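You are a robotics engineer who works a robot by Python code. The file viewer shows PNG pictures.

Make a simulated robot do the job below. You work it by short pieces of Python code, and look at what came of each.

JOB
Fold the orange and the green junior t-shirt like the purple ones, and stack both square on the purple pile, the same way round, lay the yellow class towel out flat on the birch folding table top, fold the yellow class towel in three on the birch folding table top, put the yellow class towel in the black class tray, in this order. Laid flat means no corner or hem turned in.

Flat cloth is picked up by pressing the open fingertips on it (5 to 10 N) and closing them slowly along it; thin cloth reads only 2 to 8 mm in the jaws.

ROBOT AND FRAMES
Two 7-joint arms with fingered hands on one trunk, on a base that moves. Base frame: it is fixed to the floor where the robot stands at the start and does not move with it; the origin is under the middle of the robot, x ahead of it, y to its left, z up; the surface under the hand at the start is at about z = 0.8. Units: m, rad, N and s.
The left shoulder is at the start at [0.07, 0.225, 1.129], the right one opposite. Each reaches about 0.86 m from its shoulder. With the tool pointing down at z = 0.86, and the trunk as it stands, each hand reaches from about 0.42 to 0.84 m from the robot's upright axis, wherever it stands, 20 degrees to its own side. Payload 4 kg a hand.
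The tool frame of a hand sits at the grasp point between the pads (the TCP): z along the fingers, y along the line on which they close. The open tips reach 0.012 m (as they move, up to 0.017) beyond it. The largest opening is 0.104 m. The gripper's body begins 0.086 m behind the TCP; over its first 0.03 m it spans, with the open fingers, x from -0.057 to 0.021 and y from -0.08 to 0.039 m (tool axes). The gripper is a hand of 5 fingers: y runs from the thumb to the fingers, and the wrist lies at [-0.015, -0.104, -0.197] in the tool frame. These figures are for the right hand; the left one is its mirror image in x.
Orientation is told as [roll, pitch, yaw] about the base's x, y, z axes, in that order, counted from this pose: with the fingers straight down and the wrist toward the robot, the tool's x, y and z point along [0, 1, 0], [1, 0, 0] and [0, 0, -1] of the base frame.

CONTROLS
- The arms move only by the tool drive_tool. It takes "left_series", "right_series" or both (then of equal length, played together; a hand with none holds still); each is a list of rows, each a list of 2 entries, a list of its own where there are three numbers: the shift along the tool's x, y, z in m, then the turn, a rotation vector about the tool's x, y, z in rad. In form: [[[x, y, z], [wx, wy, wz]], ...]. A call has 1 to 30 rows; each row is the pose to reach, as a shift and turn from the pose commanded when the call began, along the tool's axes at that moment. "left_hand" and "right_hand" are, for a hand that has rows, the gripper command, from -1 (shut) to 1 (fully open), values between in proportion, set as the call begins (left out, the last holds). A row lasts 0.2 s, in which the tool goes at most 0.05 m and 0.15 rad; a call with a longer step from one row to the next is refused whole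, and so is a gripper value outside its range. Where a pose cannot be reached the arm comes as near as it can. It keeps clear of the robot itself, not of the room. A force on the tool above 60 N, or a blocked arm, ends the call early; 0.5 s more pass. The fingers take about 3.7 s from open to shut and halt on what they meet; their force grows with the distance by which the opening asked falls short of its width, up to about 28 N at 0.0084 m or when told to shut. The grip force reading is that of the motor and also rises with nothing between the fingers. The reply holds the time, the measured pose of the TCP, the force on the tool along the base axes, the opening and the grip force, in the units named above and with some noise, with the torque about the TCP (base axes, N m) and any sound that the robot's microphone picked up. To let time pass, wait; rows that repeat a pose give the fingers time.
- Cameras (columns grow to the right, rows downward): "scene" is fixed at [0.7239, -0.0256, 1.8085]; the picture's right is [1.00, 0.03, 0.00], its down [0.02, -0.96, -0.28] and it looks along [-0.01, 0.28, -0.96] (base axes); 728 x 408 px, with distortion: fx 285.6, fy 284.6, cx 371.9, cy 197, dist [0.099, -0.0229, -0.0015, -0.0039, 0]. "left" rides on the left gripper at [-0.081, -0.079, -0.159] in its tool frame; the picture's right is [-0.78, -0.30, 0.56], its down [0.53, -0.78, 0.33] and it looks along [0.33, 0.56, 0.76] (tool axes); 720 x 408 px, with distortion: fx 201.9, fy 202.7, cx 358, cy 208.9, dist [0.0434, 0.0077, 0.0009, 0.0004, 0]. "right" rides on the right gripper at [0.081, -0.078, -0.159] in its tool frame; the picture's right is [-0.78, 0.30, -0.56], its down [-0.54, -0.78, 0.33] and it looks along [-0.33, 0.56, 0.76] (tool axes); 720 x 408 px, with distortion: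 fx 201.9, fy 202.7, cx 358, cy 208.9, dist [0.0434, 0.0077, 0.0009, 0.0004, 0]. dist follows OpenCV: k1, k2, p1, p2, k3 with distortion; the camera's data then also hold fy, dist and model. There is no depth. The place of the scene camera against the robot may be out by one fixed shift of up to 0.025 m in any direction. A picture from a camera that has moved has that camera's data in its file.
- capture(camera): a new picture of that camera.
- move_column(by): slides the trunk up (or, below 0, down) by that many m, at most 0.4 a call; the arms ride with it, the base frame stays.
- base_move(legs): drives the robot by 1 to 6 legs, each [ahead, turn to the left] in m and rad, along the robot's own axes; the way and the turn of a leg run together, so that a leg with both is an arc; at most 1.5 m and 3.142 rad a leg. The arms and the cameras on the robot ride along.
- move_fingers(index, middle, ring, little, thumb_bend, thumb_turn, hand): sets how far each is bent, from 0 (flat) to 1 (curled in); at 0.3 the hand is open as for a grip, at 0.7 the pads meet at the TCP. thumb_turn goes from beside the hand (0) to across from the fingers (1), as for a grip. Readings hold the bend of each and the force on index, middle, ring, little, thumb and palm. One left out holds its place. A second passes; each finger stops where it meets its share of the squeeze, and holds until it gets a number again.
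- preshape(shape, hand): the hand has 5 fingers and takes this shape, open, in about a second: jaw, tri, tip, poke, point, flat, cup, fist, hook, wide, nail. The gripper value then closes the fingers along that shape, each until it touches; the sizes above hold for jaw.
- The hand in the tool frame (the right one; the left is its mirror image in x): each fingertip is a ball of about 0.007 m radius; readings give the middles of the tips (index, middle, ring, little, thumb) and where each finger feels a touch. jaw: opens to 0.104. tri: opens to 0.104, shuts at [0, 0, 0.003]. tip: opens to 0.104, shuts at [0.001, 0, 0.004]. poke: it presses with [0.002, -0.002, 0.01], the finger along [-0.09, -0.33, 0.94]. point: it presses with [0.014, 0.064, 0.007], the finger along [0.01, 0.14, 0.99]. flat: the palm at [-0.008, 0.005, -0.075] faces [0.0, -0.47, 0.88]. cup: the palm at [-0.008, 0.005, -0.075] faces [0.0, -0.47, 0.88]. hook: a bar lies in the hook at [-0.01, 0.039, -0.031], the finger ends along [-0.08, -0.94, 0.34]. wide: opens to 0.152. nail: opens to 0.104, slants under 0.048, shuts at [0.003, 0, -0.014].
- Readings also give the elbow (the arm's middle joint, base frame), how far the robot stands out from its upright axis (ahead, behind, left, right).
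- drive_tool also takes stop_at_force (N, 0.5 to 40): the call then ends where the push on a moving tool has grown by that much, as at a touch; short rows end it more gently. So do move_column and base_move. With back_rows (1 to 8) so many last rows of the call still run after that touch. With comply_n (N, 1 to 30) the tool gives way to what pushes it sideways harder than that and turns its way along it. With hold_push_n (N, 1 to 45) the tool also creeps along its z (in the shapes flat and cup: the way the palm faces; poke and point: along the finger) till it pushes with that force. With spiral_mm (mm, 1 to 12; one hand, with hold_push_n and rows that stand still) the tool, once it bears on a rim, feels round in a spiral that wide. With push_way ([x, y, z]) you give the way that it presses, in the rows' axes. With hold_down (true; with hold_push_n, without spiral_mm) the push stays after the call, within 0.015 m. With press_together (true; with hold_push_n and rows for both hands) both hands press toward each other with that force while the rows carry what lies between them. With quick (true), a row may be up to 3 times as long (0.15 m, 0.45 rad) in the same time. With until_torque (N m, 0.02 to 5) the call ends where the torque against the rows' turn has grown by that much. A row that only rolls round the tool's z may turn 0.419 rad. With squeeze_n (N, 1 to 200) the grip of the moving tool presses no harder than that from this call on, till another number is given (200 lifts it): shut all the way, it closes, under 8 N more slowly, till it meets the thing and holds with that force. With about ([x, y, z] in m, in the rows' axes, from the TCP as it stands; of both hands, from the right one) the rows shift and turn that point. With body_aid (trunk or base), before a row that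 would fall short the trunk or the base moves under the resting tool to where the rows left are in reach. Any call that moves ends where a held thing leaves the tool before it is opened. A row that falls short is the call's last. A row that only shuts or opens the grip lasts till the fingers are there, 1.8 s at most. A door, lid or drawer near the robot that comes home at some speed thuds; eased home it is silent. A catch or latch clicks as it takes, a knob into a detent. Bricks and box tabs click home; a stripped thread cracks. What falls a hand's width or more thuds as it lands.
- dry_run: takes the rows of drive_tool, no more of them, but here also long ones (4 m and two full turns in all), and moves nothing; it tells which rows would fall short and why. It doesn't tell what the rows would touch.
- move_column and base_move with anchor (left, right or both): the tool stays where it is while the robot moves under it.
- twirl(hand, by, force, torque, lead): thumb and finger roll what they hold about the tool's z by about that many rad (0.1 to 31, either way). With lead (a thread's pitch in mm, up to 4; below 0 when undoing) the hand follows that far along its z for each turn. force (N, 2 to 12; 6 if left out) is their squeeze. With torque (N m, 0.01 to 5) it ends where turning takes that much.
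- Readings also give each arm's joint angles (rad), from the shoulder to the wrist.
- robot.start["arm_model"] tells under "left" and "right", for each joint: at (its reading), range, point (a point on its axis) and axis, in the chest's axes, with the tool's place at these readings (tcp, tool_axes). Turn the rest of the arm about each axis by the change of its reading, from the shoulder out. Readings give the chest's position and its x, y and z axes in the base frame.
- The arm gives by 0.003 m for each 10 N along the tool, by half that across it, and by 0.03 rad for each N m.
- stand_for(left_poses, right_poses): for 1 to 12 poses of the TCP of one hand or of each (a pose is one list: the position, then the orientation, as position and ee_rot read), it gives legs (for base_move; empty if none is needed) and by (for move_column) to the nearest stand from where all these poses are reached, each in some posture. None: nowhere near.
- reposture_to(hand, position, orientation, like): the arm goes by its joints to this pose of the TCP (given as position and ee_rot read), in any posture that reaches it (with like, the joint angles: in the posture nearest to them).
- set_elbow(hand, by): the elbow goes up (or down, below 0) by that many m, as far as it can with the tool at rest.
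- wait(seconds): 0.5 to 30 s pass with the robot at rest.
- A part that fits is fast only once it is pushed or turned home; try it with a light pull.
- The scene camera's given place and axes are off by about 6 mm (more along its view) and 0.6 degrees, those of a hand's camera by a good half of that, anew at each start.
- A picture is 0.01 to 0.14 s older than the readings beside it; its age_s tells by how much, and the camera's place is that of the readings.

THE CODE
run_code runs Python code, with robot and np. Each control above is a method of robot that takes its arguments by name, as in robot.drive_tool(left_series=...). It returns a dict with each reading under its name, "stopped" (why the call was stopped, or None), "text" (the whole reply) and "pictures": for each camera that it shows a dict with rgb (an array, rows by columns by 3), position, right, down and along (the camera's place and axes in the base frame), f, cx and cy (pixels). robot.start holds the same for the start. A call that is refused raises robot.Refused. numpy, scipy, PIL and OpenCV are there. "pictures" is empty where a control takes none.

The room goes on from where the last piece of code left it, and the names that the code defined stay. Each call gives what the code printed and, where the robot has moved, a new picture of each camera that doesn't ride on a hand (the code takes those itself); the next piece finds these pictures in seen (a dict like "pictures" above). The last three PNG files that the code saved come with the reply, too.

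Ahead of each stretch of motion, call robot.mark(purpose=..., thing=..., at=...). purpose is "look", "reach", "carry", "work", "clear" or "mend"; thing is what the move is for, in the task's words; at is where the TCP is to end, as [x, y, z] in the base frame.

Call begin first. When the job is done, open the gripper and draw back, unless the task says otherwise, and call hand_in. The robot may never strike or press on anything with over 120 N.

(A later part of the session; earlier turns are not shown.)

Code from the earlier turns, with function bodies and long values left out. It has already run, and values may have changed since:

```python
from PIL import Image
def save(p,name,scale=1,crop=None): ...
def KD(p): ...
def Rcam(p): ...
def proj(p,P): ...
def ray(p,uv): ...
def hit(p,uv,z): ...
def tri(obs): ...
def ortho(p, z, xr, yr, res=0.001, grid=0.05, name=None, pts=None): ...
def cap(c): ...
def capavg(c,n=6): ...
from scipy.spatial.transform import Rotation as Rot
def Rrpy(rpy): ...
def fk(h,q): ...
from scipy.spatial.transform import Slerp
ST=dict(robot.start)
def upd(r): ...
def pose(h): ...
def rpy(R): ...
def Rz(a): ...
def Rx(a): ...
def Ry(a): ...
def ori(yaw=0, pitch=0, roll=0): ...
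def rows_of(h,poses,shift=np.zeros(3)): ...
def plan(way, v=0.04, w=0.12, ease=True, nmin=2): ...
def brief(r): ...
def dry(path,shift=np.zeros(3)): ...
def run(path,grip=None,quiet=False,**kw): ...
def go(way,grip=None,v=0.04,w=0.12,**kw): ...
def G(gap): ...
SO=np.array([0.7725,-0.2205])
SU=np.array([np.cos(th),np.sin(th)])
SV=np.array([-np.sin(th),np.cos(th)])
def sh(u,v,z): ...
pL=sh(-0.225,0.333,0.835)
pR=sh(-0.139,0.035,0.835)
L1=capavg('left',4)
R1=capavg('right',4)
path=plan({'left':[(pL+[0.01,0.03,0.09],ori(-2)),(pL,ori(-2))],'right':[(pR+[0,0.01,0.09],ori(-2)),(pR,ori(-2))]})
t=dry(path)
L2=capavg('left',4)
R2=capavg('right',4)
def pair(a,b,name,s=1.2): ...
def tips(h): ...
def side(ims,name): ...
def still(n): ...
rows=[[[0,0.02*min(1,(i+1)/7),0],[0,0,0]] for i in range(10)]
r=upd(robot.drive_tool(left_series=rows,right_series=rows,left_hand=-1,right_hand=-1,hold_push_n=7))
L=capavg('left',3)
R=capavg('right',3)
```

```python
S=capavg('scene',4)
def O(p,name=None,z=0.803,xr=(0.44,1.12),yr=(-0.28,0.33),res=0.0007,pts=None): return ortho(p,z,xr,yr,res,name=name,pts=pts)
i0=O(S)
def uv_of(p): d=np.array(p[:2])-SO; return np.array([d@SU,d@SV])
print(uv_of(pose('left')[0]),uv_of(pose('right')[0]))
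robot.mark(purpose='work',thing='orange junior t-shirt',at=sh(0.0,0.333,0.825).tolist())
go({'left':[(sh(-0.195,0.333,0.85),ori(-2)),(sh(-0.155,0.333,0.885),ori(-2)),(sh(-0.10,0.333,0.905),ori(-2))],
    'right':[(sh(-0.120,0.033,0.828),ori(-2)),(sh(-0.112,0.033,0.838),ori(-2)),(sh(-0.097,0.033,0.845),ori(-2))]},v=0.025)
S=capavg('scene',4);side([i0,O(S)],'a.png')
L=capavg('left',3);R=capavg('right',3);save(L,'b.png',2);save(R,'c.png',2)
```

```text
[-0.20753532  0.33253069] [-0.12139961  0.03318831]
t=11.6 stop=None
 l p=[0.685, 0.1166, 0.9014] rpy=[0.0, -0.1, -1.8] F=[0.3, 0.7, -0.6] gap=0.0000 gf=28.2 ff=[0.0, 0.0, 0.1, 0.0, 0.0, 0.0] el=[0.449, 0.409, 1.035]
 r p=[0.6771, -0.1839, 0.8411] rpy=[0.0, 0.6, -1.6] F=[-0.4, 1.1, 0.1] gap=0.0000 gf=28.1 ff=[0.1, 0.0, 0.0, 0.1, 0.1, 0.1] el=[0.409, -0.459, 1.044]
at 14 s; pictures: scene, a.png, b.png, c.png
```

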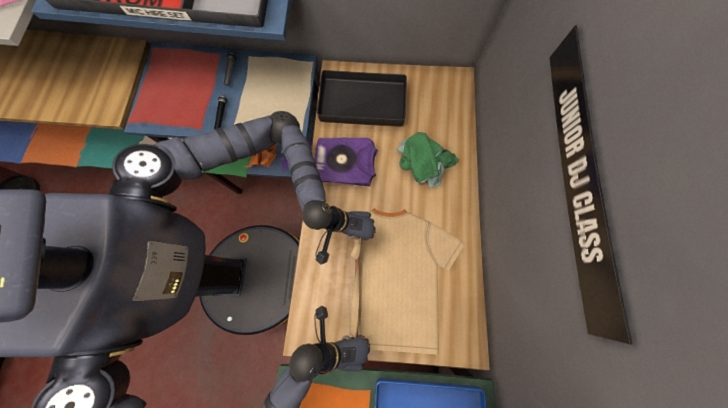

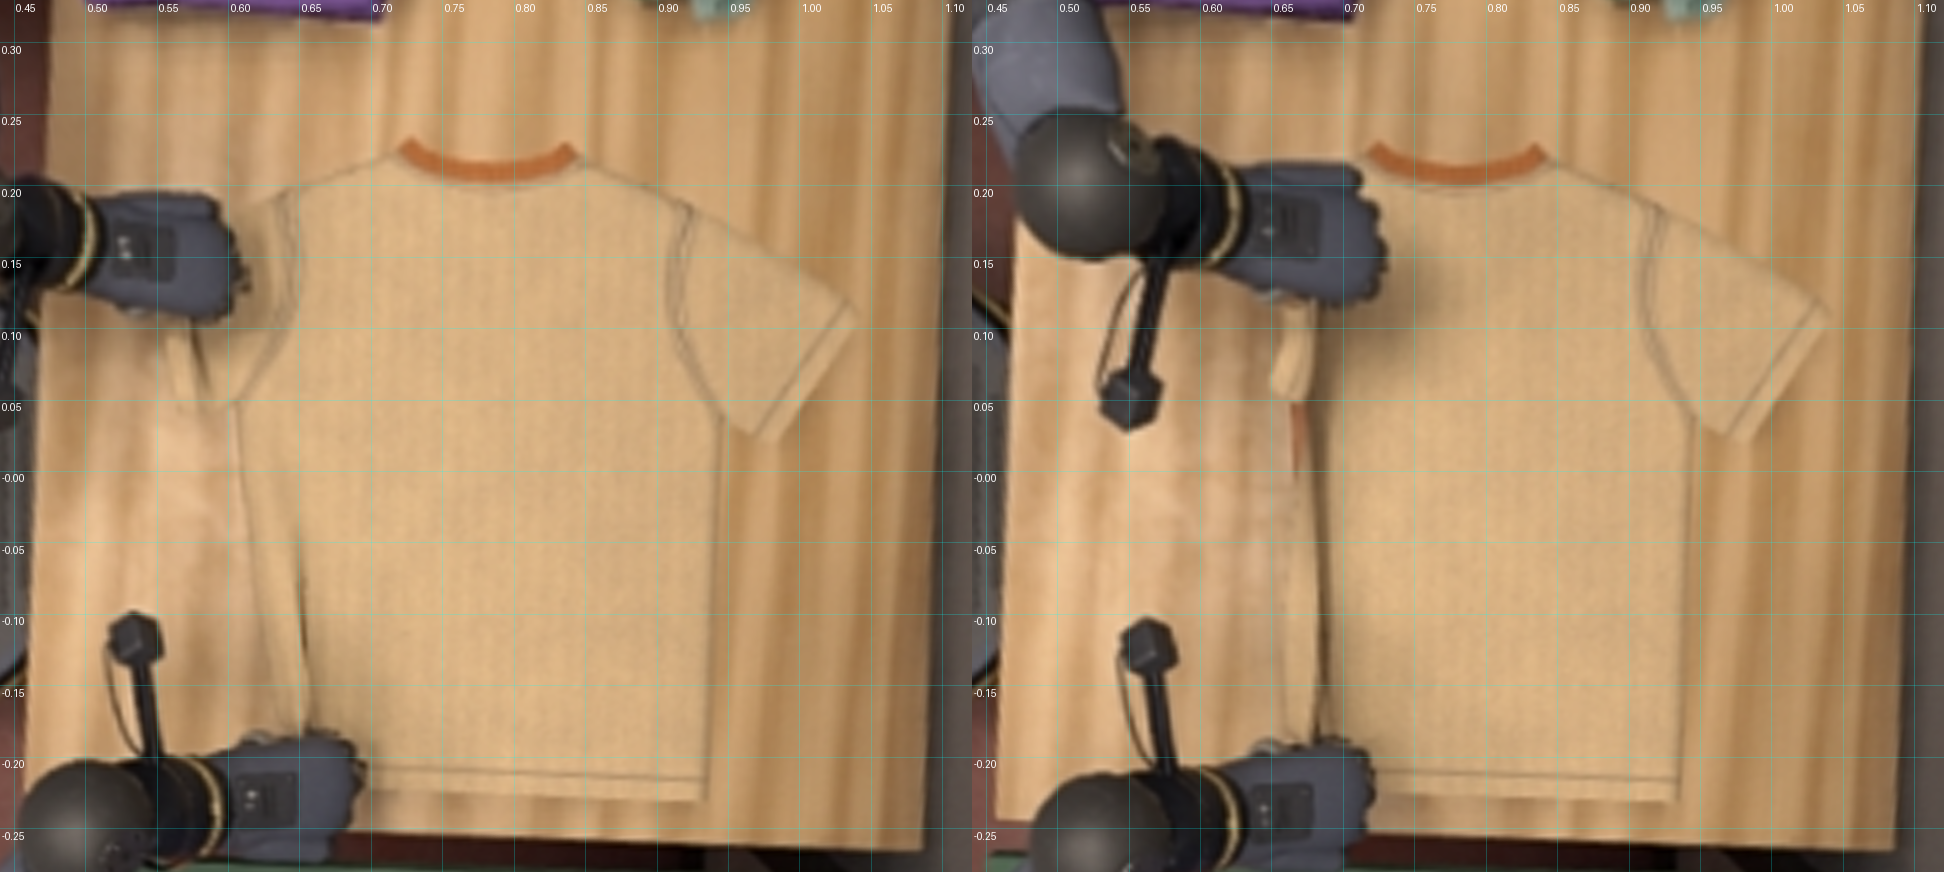

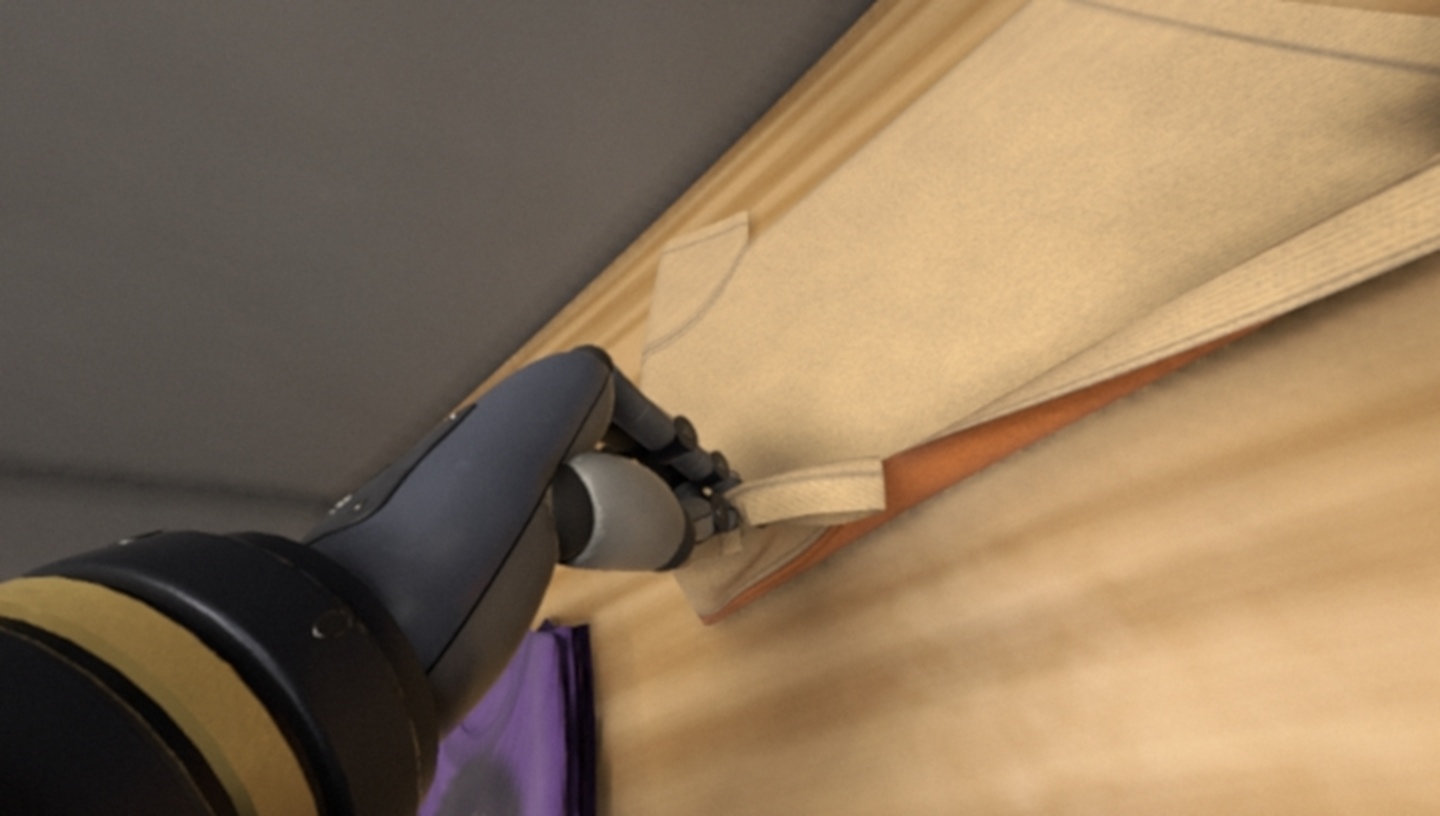

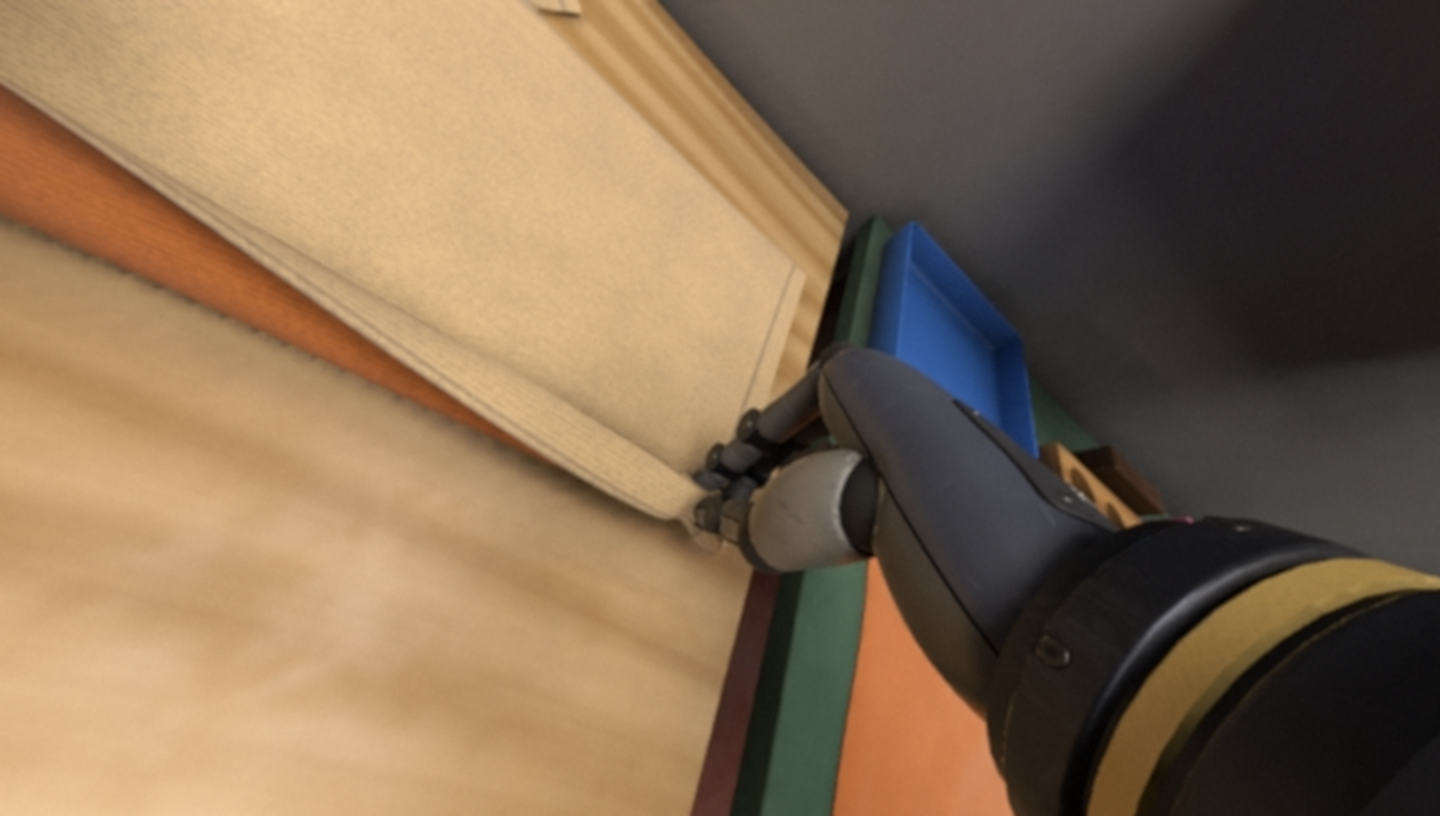

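```python
SO=np.array([0.7655,-0.2225])
go({'left':[(sh(-0.045,0.333,0.888),ori(-2,-4)),(sh(0.0,0.333,0.856),ori(-2,-8)),(sh(0.022,0.333,0.826),ori(-2,-10))],
    'right':[(sh(-0.078,0.033,0.840),ori(-2,-4)),(sh(-0.067,0.033,0.833),ori(-2,-8)),(sh(-0.060,0.033,0.826),ori(-2,-10))]},v=0.025)
def look(n=3,**kw):
    global S,L,R
    S=capavg('scene',n);L=capavg('left',n);R=capavg('right',n)
    O(S,'a.png',**kw);save(L,'b.png',2);save(R,'c.png',2)
look()
```

```text
t=16.7 stop=None
 l p=[0.7981, 0.1084, 0.8257] rpy=[-0.1, 10.2, -2.2] F=[0.3, 0.9, 0.8] gap=0.0000 gf=28.1 ff=[0.0, 0.1, 0.1, 0.0, 0.1, 0.0] el=[0.49, 0.323, 1.027]
 r p=[0.7075, -0.1877, 0.8259] rpy=[0.0, 9.5, -2.1] F=[-1.3, 1.0, 1.5] gap=0.0000 gf=28.2 ff=[0.0, 0.0, 0.0, 0.0, 0.0, 0.0] el=[0.433, -0.435, 1.045]
at 17 s; pictures: scene, a.png, b.png, c.png
```

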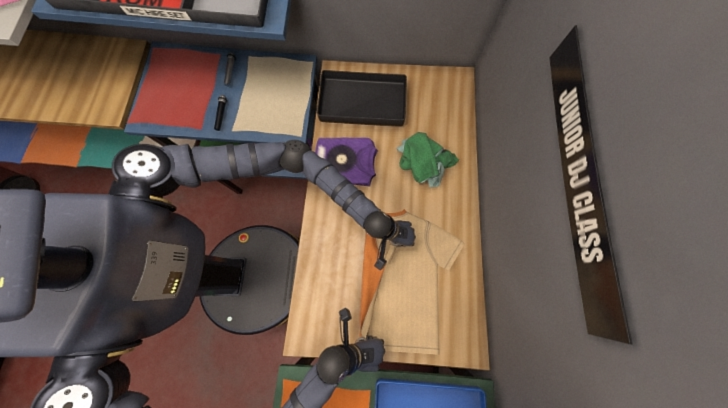

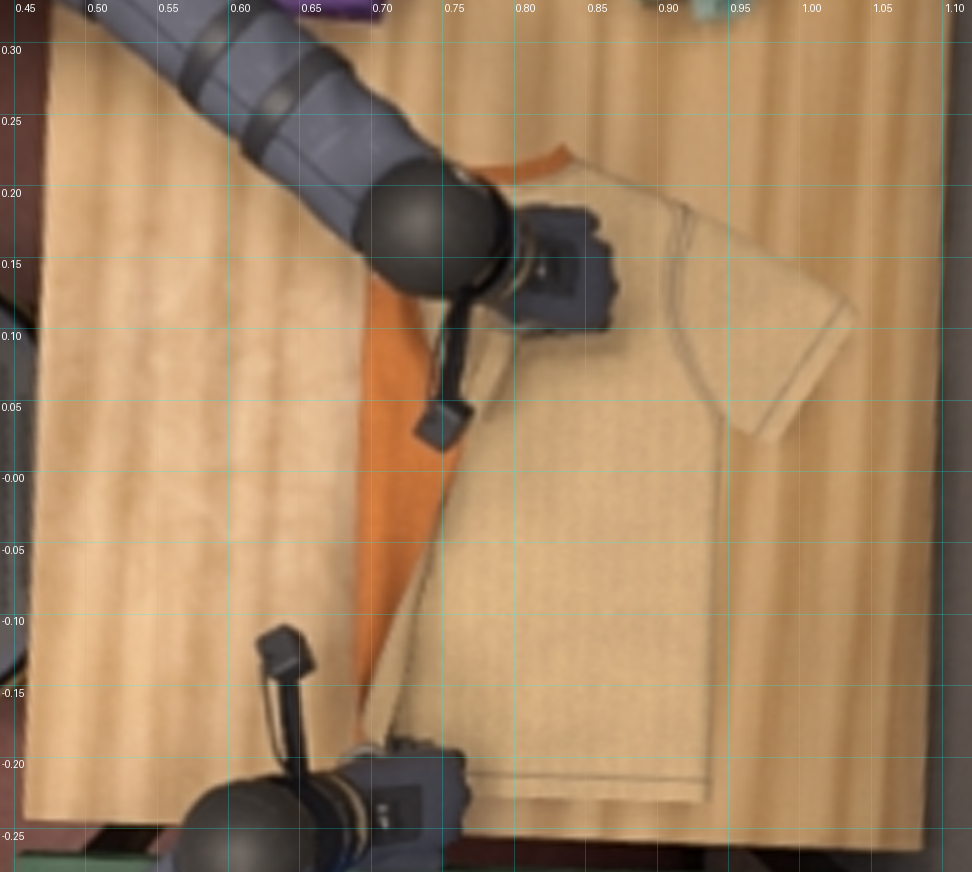

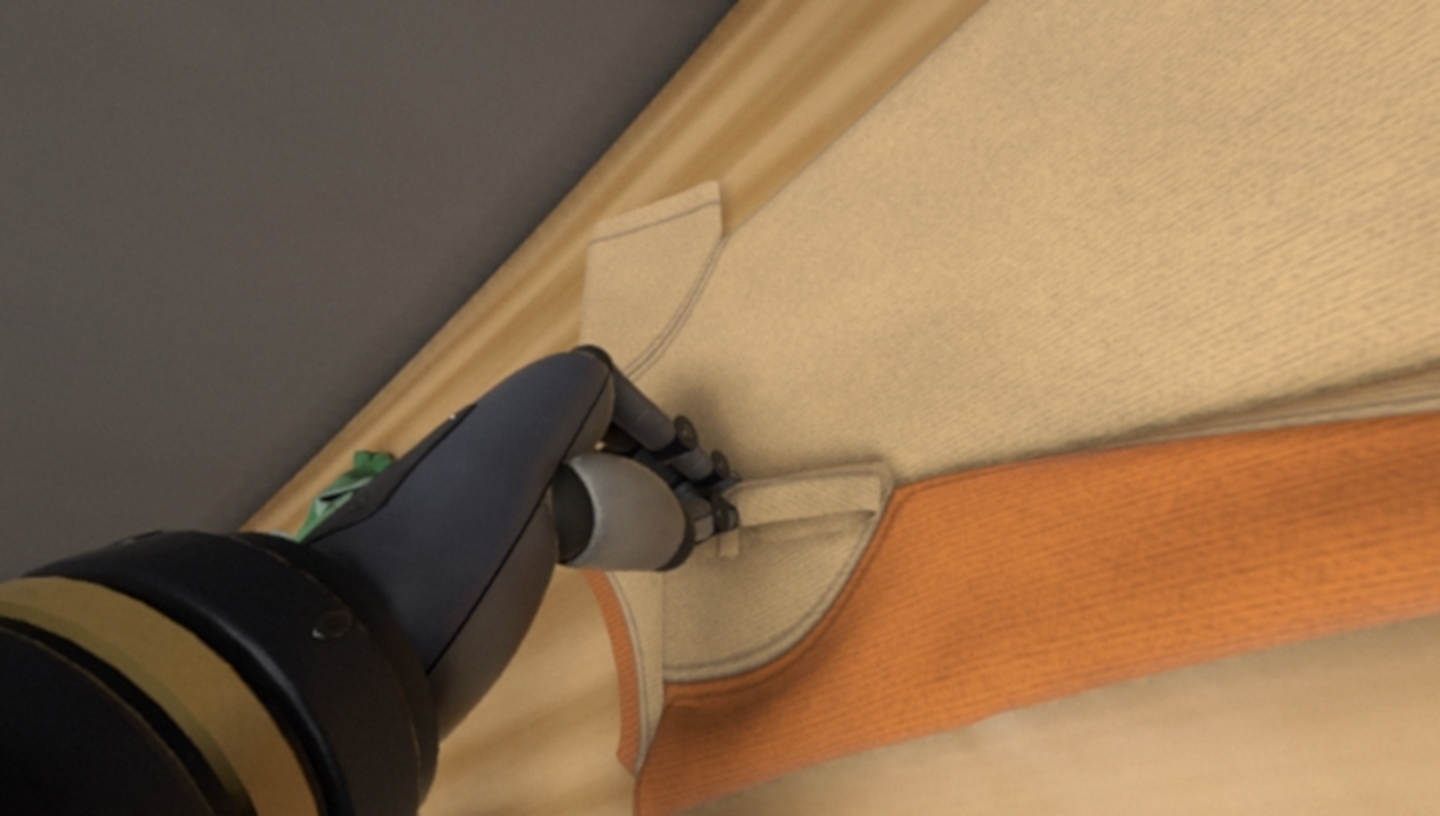

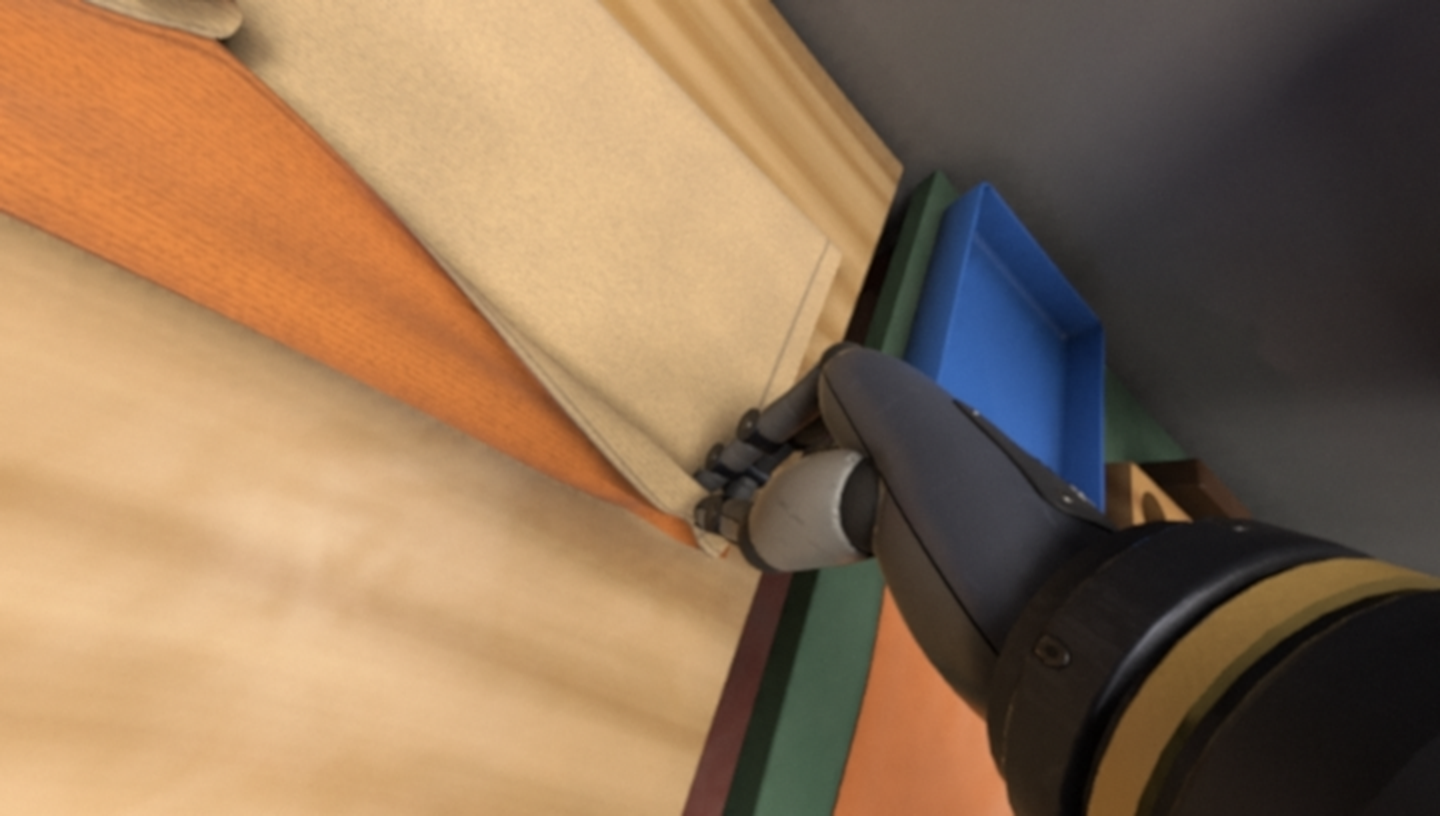

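```python
L=capavg('left',12);R=capavg('right',12)
save(L,'a.png',7,(275,210,475,408))
side([ortho(L,0.808,(0.65,0.85),(-0.05,0.25),0.0003),ortho(R,0.808,(0.65,0.85),(-0.25,0.05),0.0003)],'b.png')
```

```text
at 17 s; pictures: a.png, b.png
```

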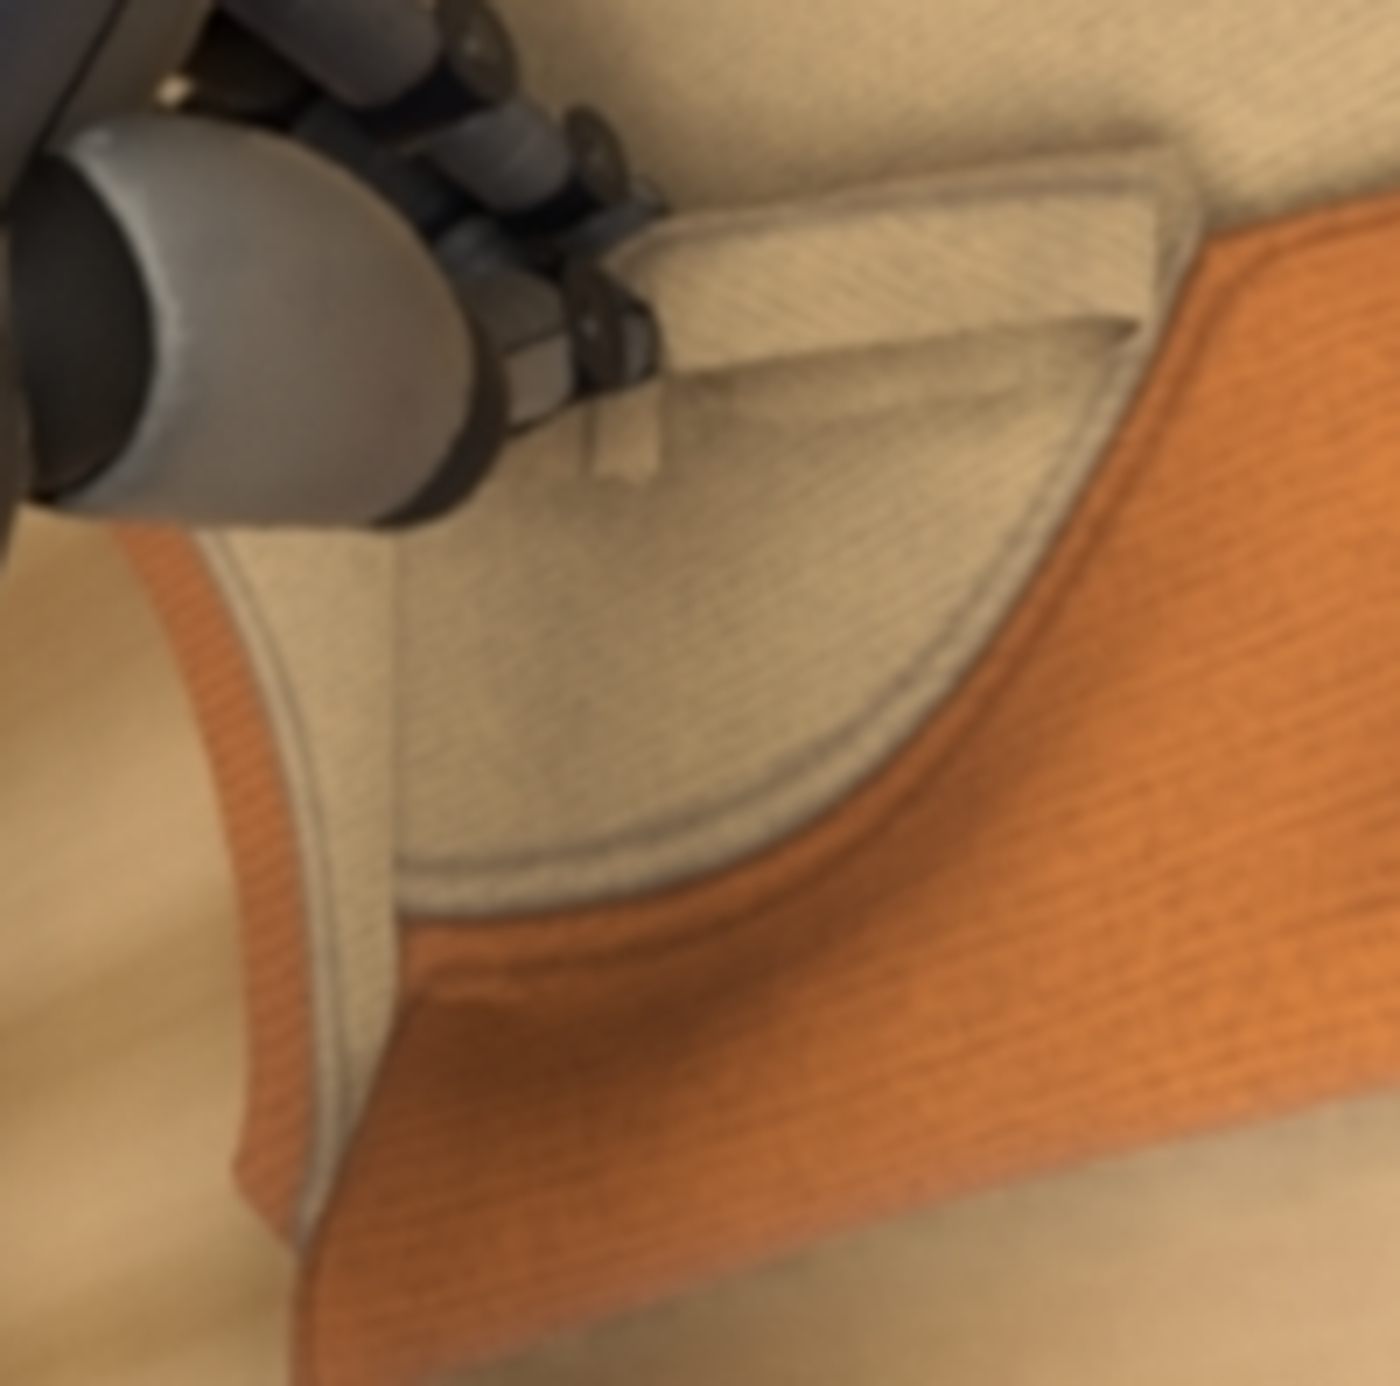

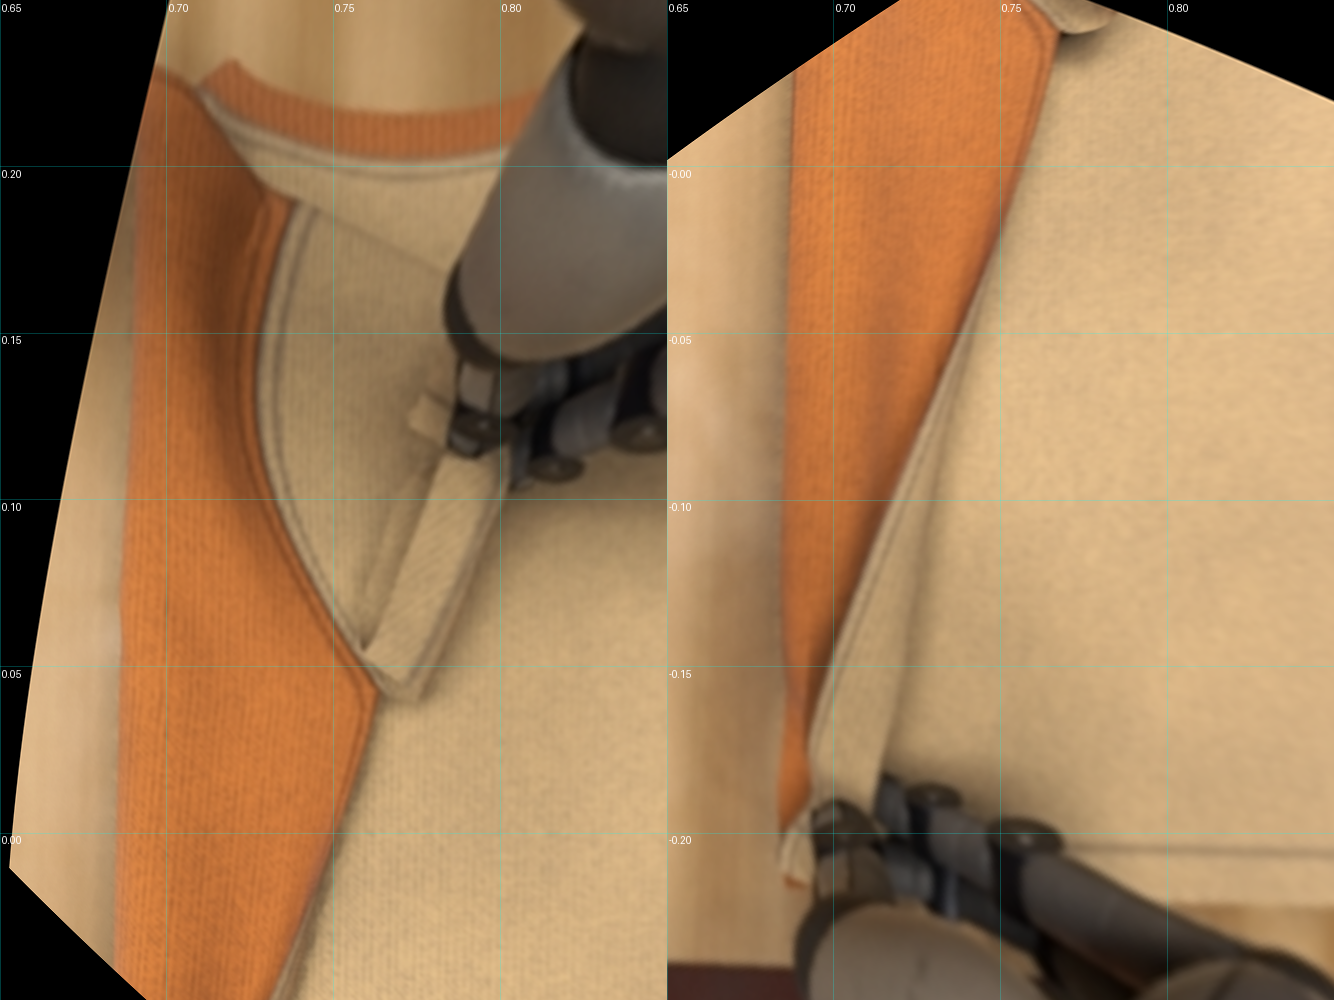

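```python
def lin(h,d,n,R1=None,p0=None):
    p,R=pose(h) if p0 is None else p0
    R1=R if R1 is None else R1
    s=Slerp([0,1],Rot.from_matrix(np.array([R,R1])))
    return [(p+np.array(d)*(i+1)/n,s((i+1)/n).as_matrix()) for i in range(n)]
U3=np.r_[SU,0];V3=np.r_[SV,0];Z3=np.array([0,0,1.])
robot.mark(purpose='clear',thing='orange junior t-shirt',at=sh(0.1,0.333,0.88).tolist())
path={}
for h in('left','right'):
    a=lin(h,U3*0.016+Z3*0.001,4,ori(-2,-5))
    b=lin(h,U3*0.04+Z3*0.004,4,ori(-2,0),a[-1])
    c=lin(h,U3*0.025+Z3*0.05,3,None,b[-1])
    path[h]=a+b+c
run(path,{'left':G(0.04),'right':G(0.04)})
look()
```

```text
t=19.6 stop=None
 l p=[0.8795, 0.1066, 0.8805] rpy=[0.2, 0.2, -2.2] F=[-0.3, 1.6, -0.3] gap=0.0395 gf=0.0 ff=[0.1, 0.1, 0.0, 0.1, 0.0, 0.1] el=[0.509, 0.282, 1.057]
 r p=[0.7881, -0.1911, 0.8804] rpy=[0.1, 0.6, -2.0] F=[-0.2, 0.7, -0.8] gap=0.0408 gf=0.0 ff=[0.0, 0.0, 0.0, 0.0, 0.0, 0.0] el=[0.456, -0.412, 1.064]
at 20 s; pictures: scene, a.png, b.png, c.png
```

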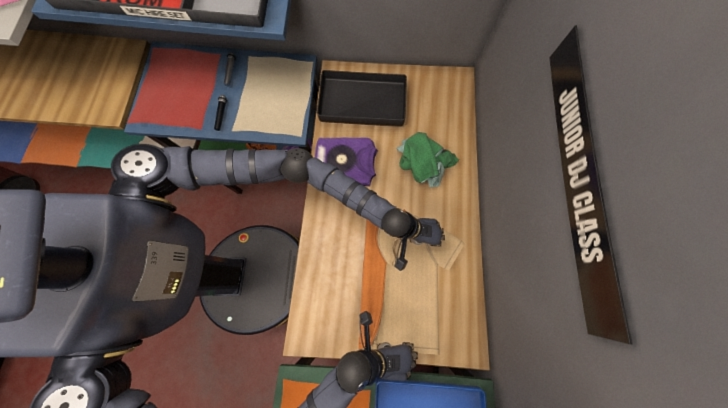

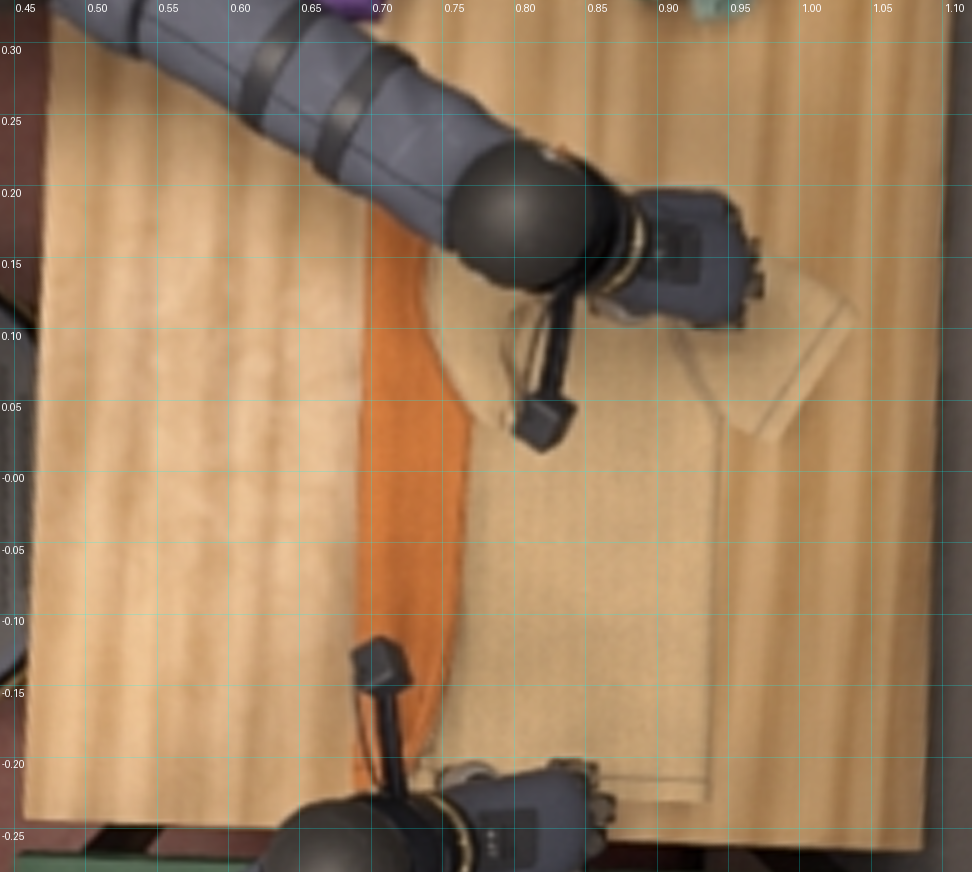

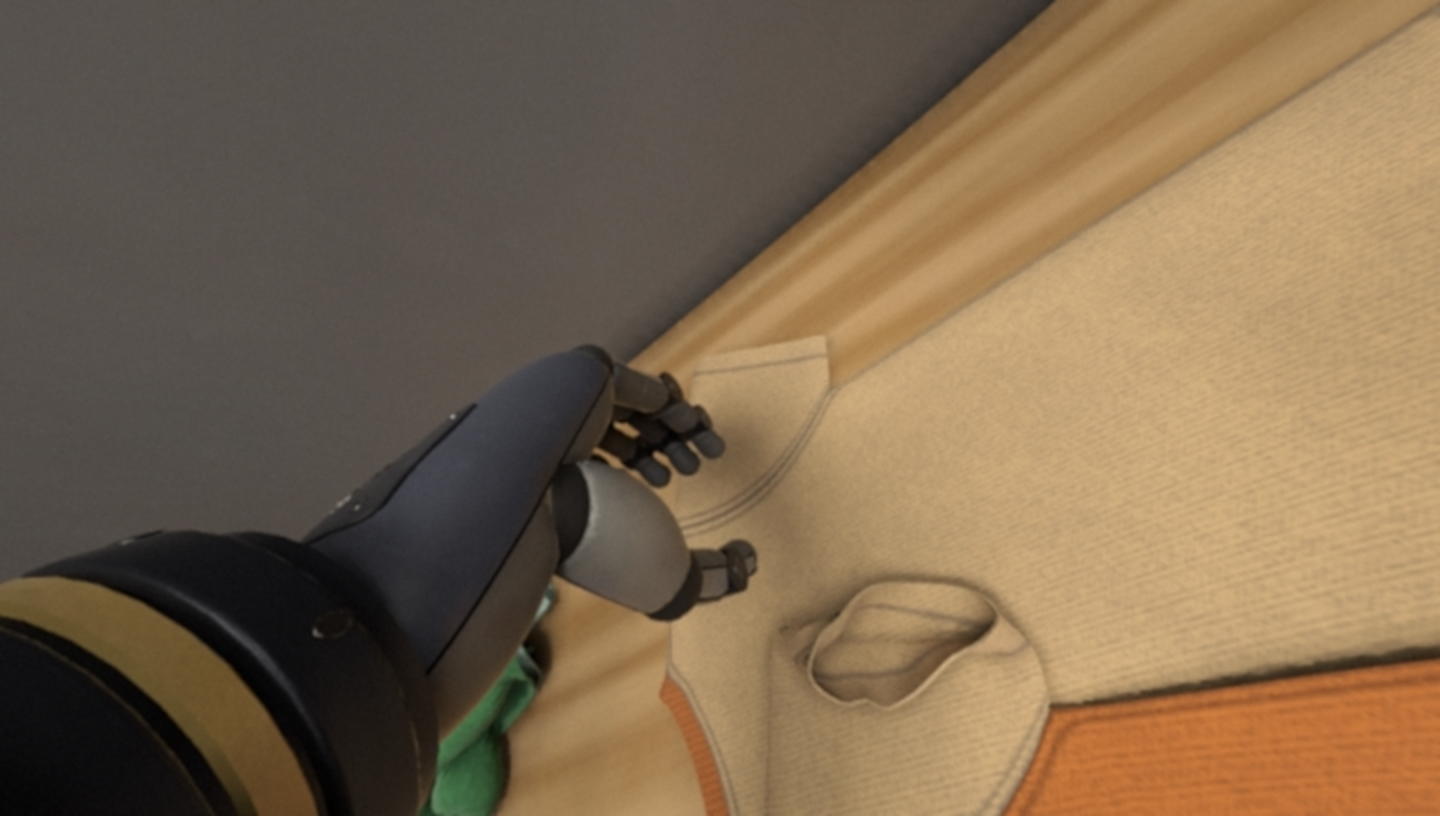

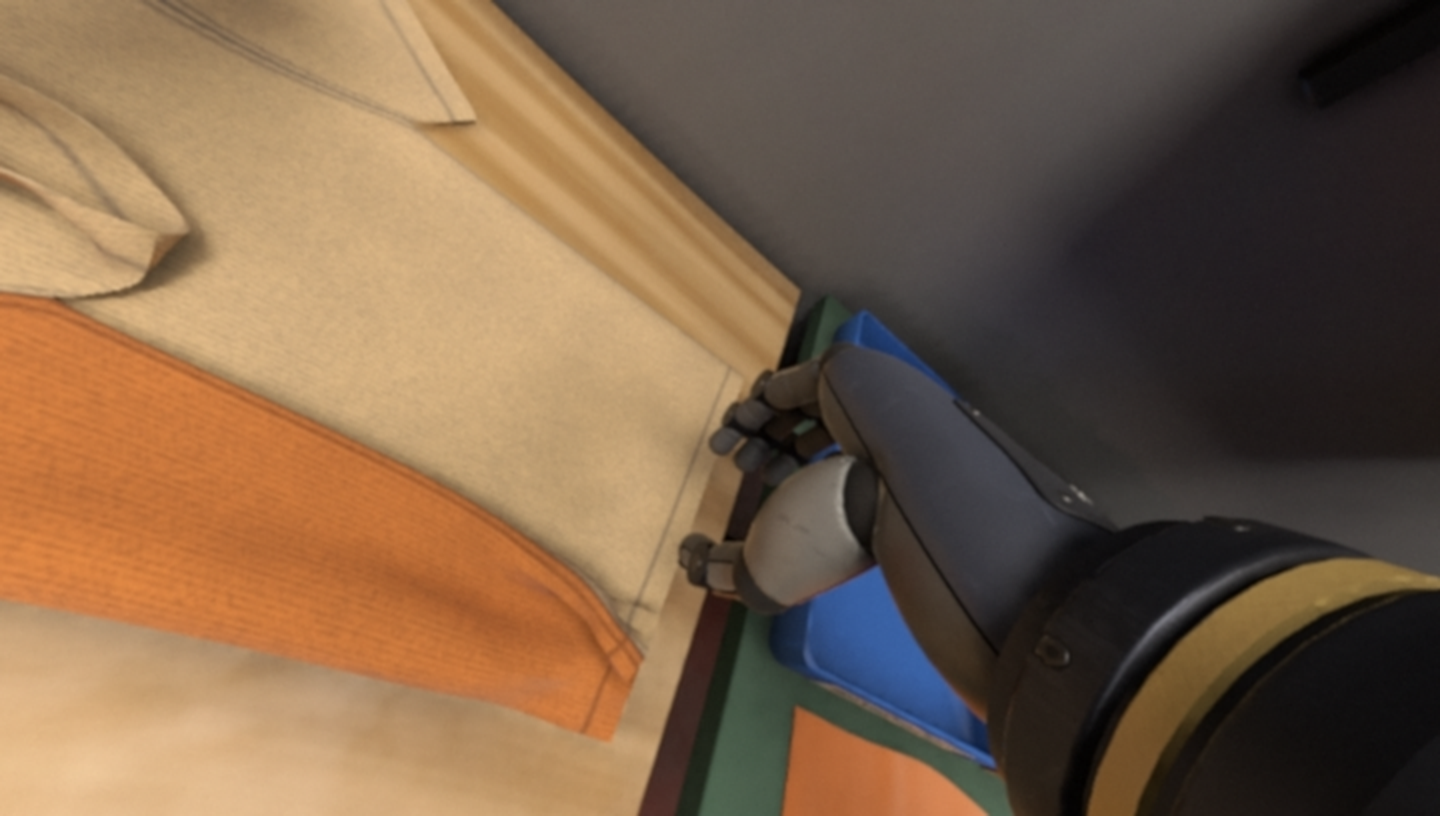

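```python
side([ortho(L,0.806,(0.66,0.9),(-0.05,0.25),0.0004),ortho(R,0.806,(0.66,0.96),(-0.25,0.15),0.0005),ortho(S,0.806,(0.66,0.9),(-0.05,0.25),0.0004)],'a.png')
print(ST['left_joint angles'],ST['right_joint angles'],ST['chest position'])
```

```text
[1.323, 0.229, -1.182, 0.887, 0.815, -1.124, 0.618] [1.312, 0.661, -1.333, 1.496, -2.271, 1.215, -2.227] [0.1215, -0.0001, 1.1295]
at 20 s; pictures: a.png
```

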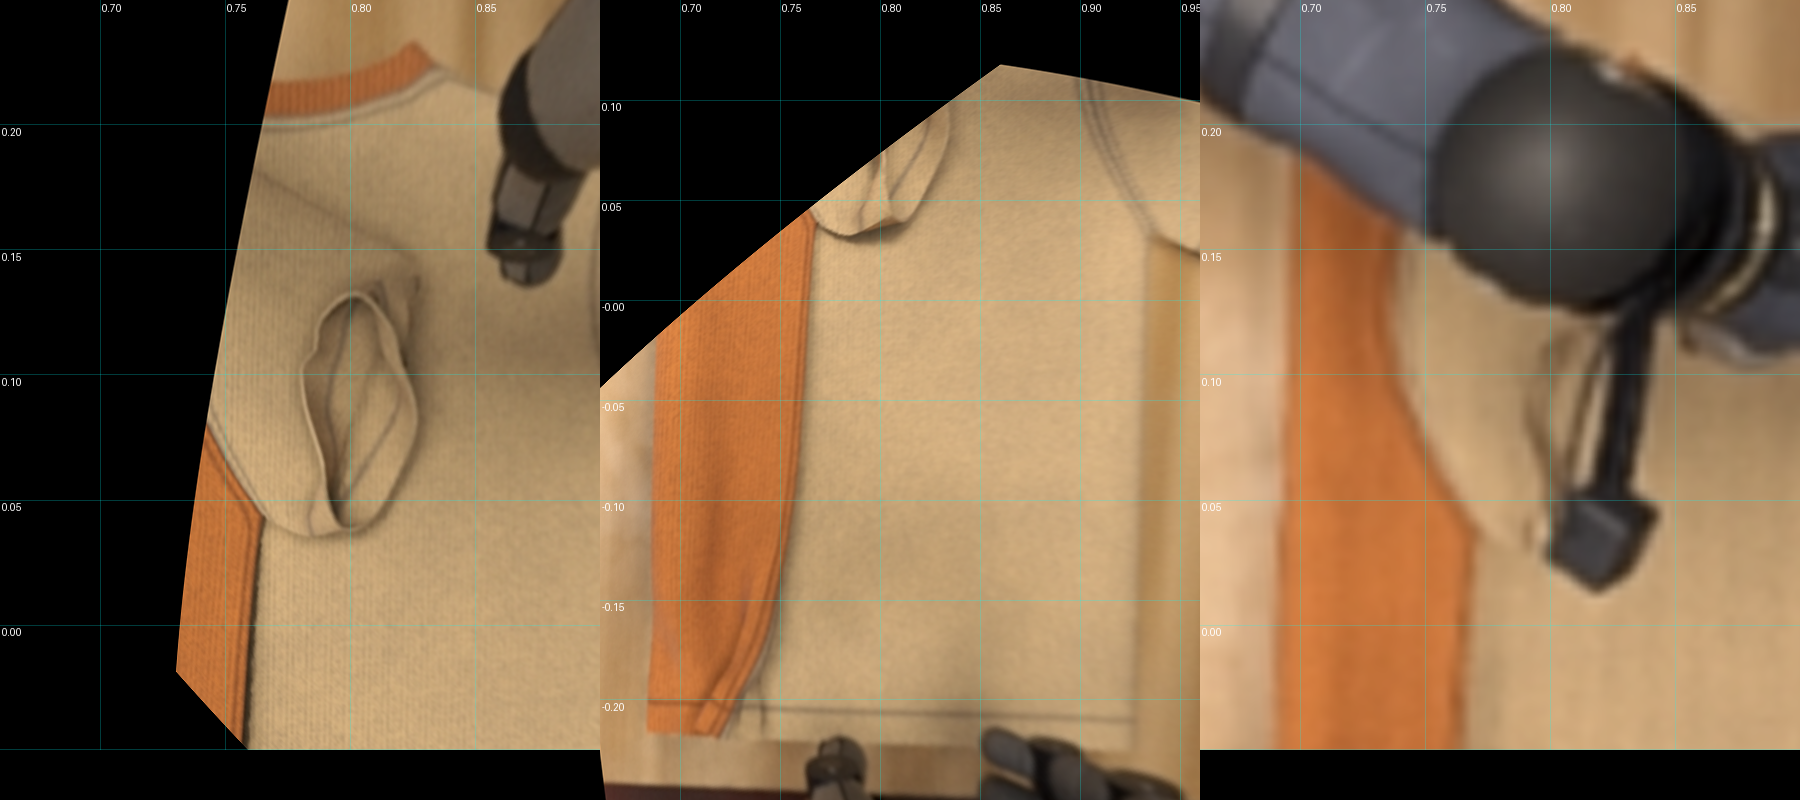

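```python
robot.mark(purpose='work',thing='orange junior t-shirt',at=[0.835,0.1,0.825])
o=ori(-2,-12)
go({'left':[([0.79,0.105,0.868],o),([0.745,0.105,0.842],o),([0.755,0.105,0.828],o),([0.785,0.103,0.8245],o),([0.83,0.100,0.8235],o),([0.86,0.1,0.865],ori(-2,-4))],
    'right':[([0.71,-0.187,0.868],o),([0.672,-0.186,0.845],o),([0.682,-0.186,0.831],o),([0.705,-0.186,0.8255],o),([0.745,-0.187,0.8235],o),([0.78,-0.188,0.865],ori(-2,-4))]},v=0.022)
look()
side([ortho(L,0.806,(0.66,0.9),(-0.05,0.25),0.0004),ortho(R,0.806,(0.66,0.96),(-0.25,0.15),0.0005),ortho(S,0.806,(0.66,0.9),(-0.05,0.25),0.0004)],'a.png')
```

```text
t=23.8 stop=None
 l p=[0.86, 0.0994, 0.8655] rpy=[0.0, 3.7, -2.0] F=[0.3, 1.4, -0.7] gap=0.0395 gf=0.0 ff=[0.0, 0.0, 0.0, 0.0, 0.1, 0.1] el=[0.507, 0.284, 1.051]
 r p=[0.7803, -0.1878, 0.8652] rpy=[0.0, 3.9, -1.9] F=[-0.1, 0.8, 0.8] gap=0.0406 gf=0.2 ff=[0.0, 0.1, 0.0, 0.0, 0.1, 0.1] el=[0.458, -0.408, 1.062]
at 24 s; pictures: scene, b.png, c.png, a.png
```

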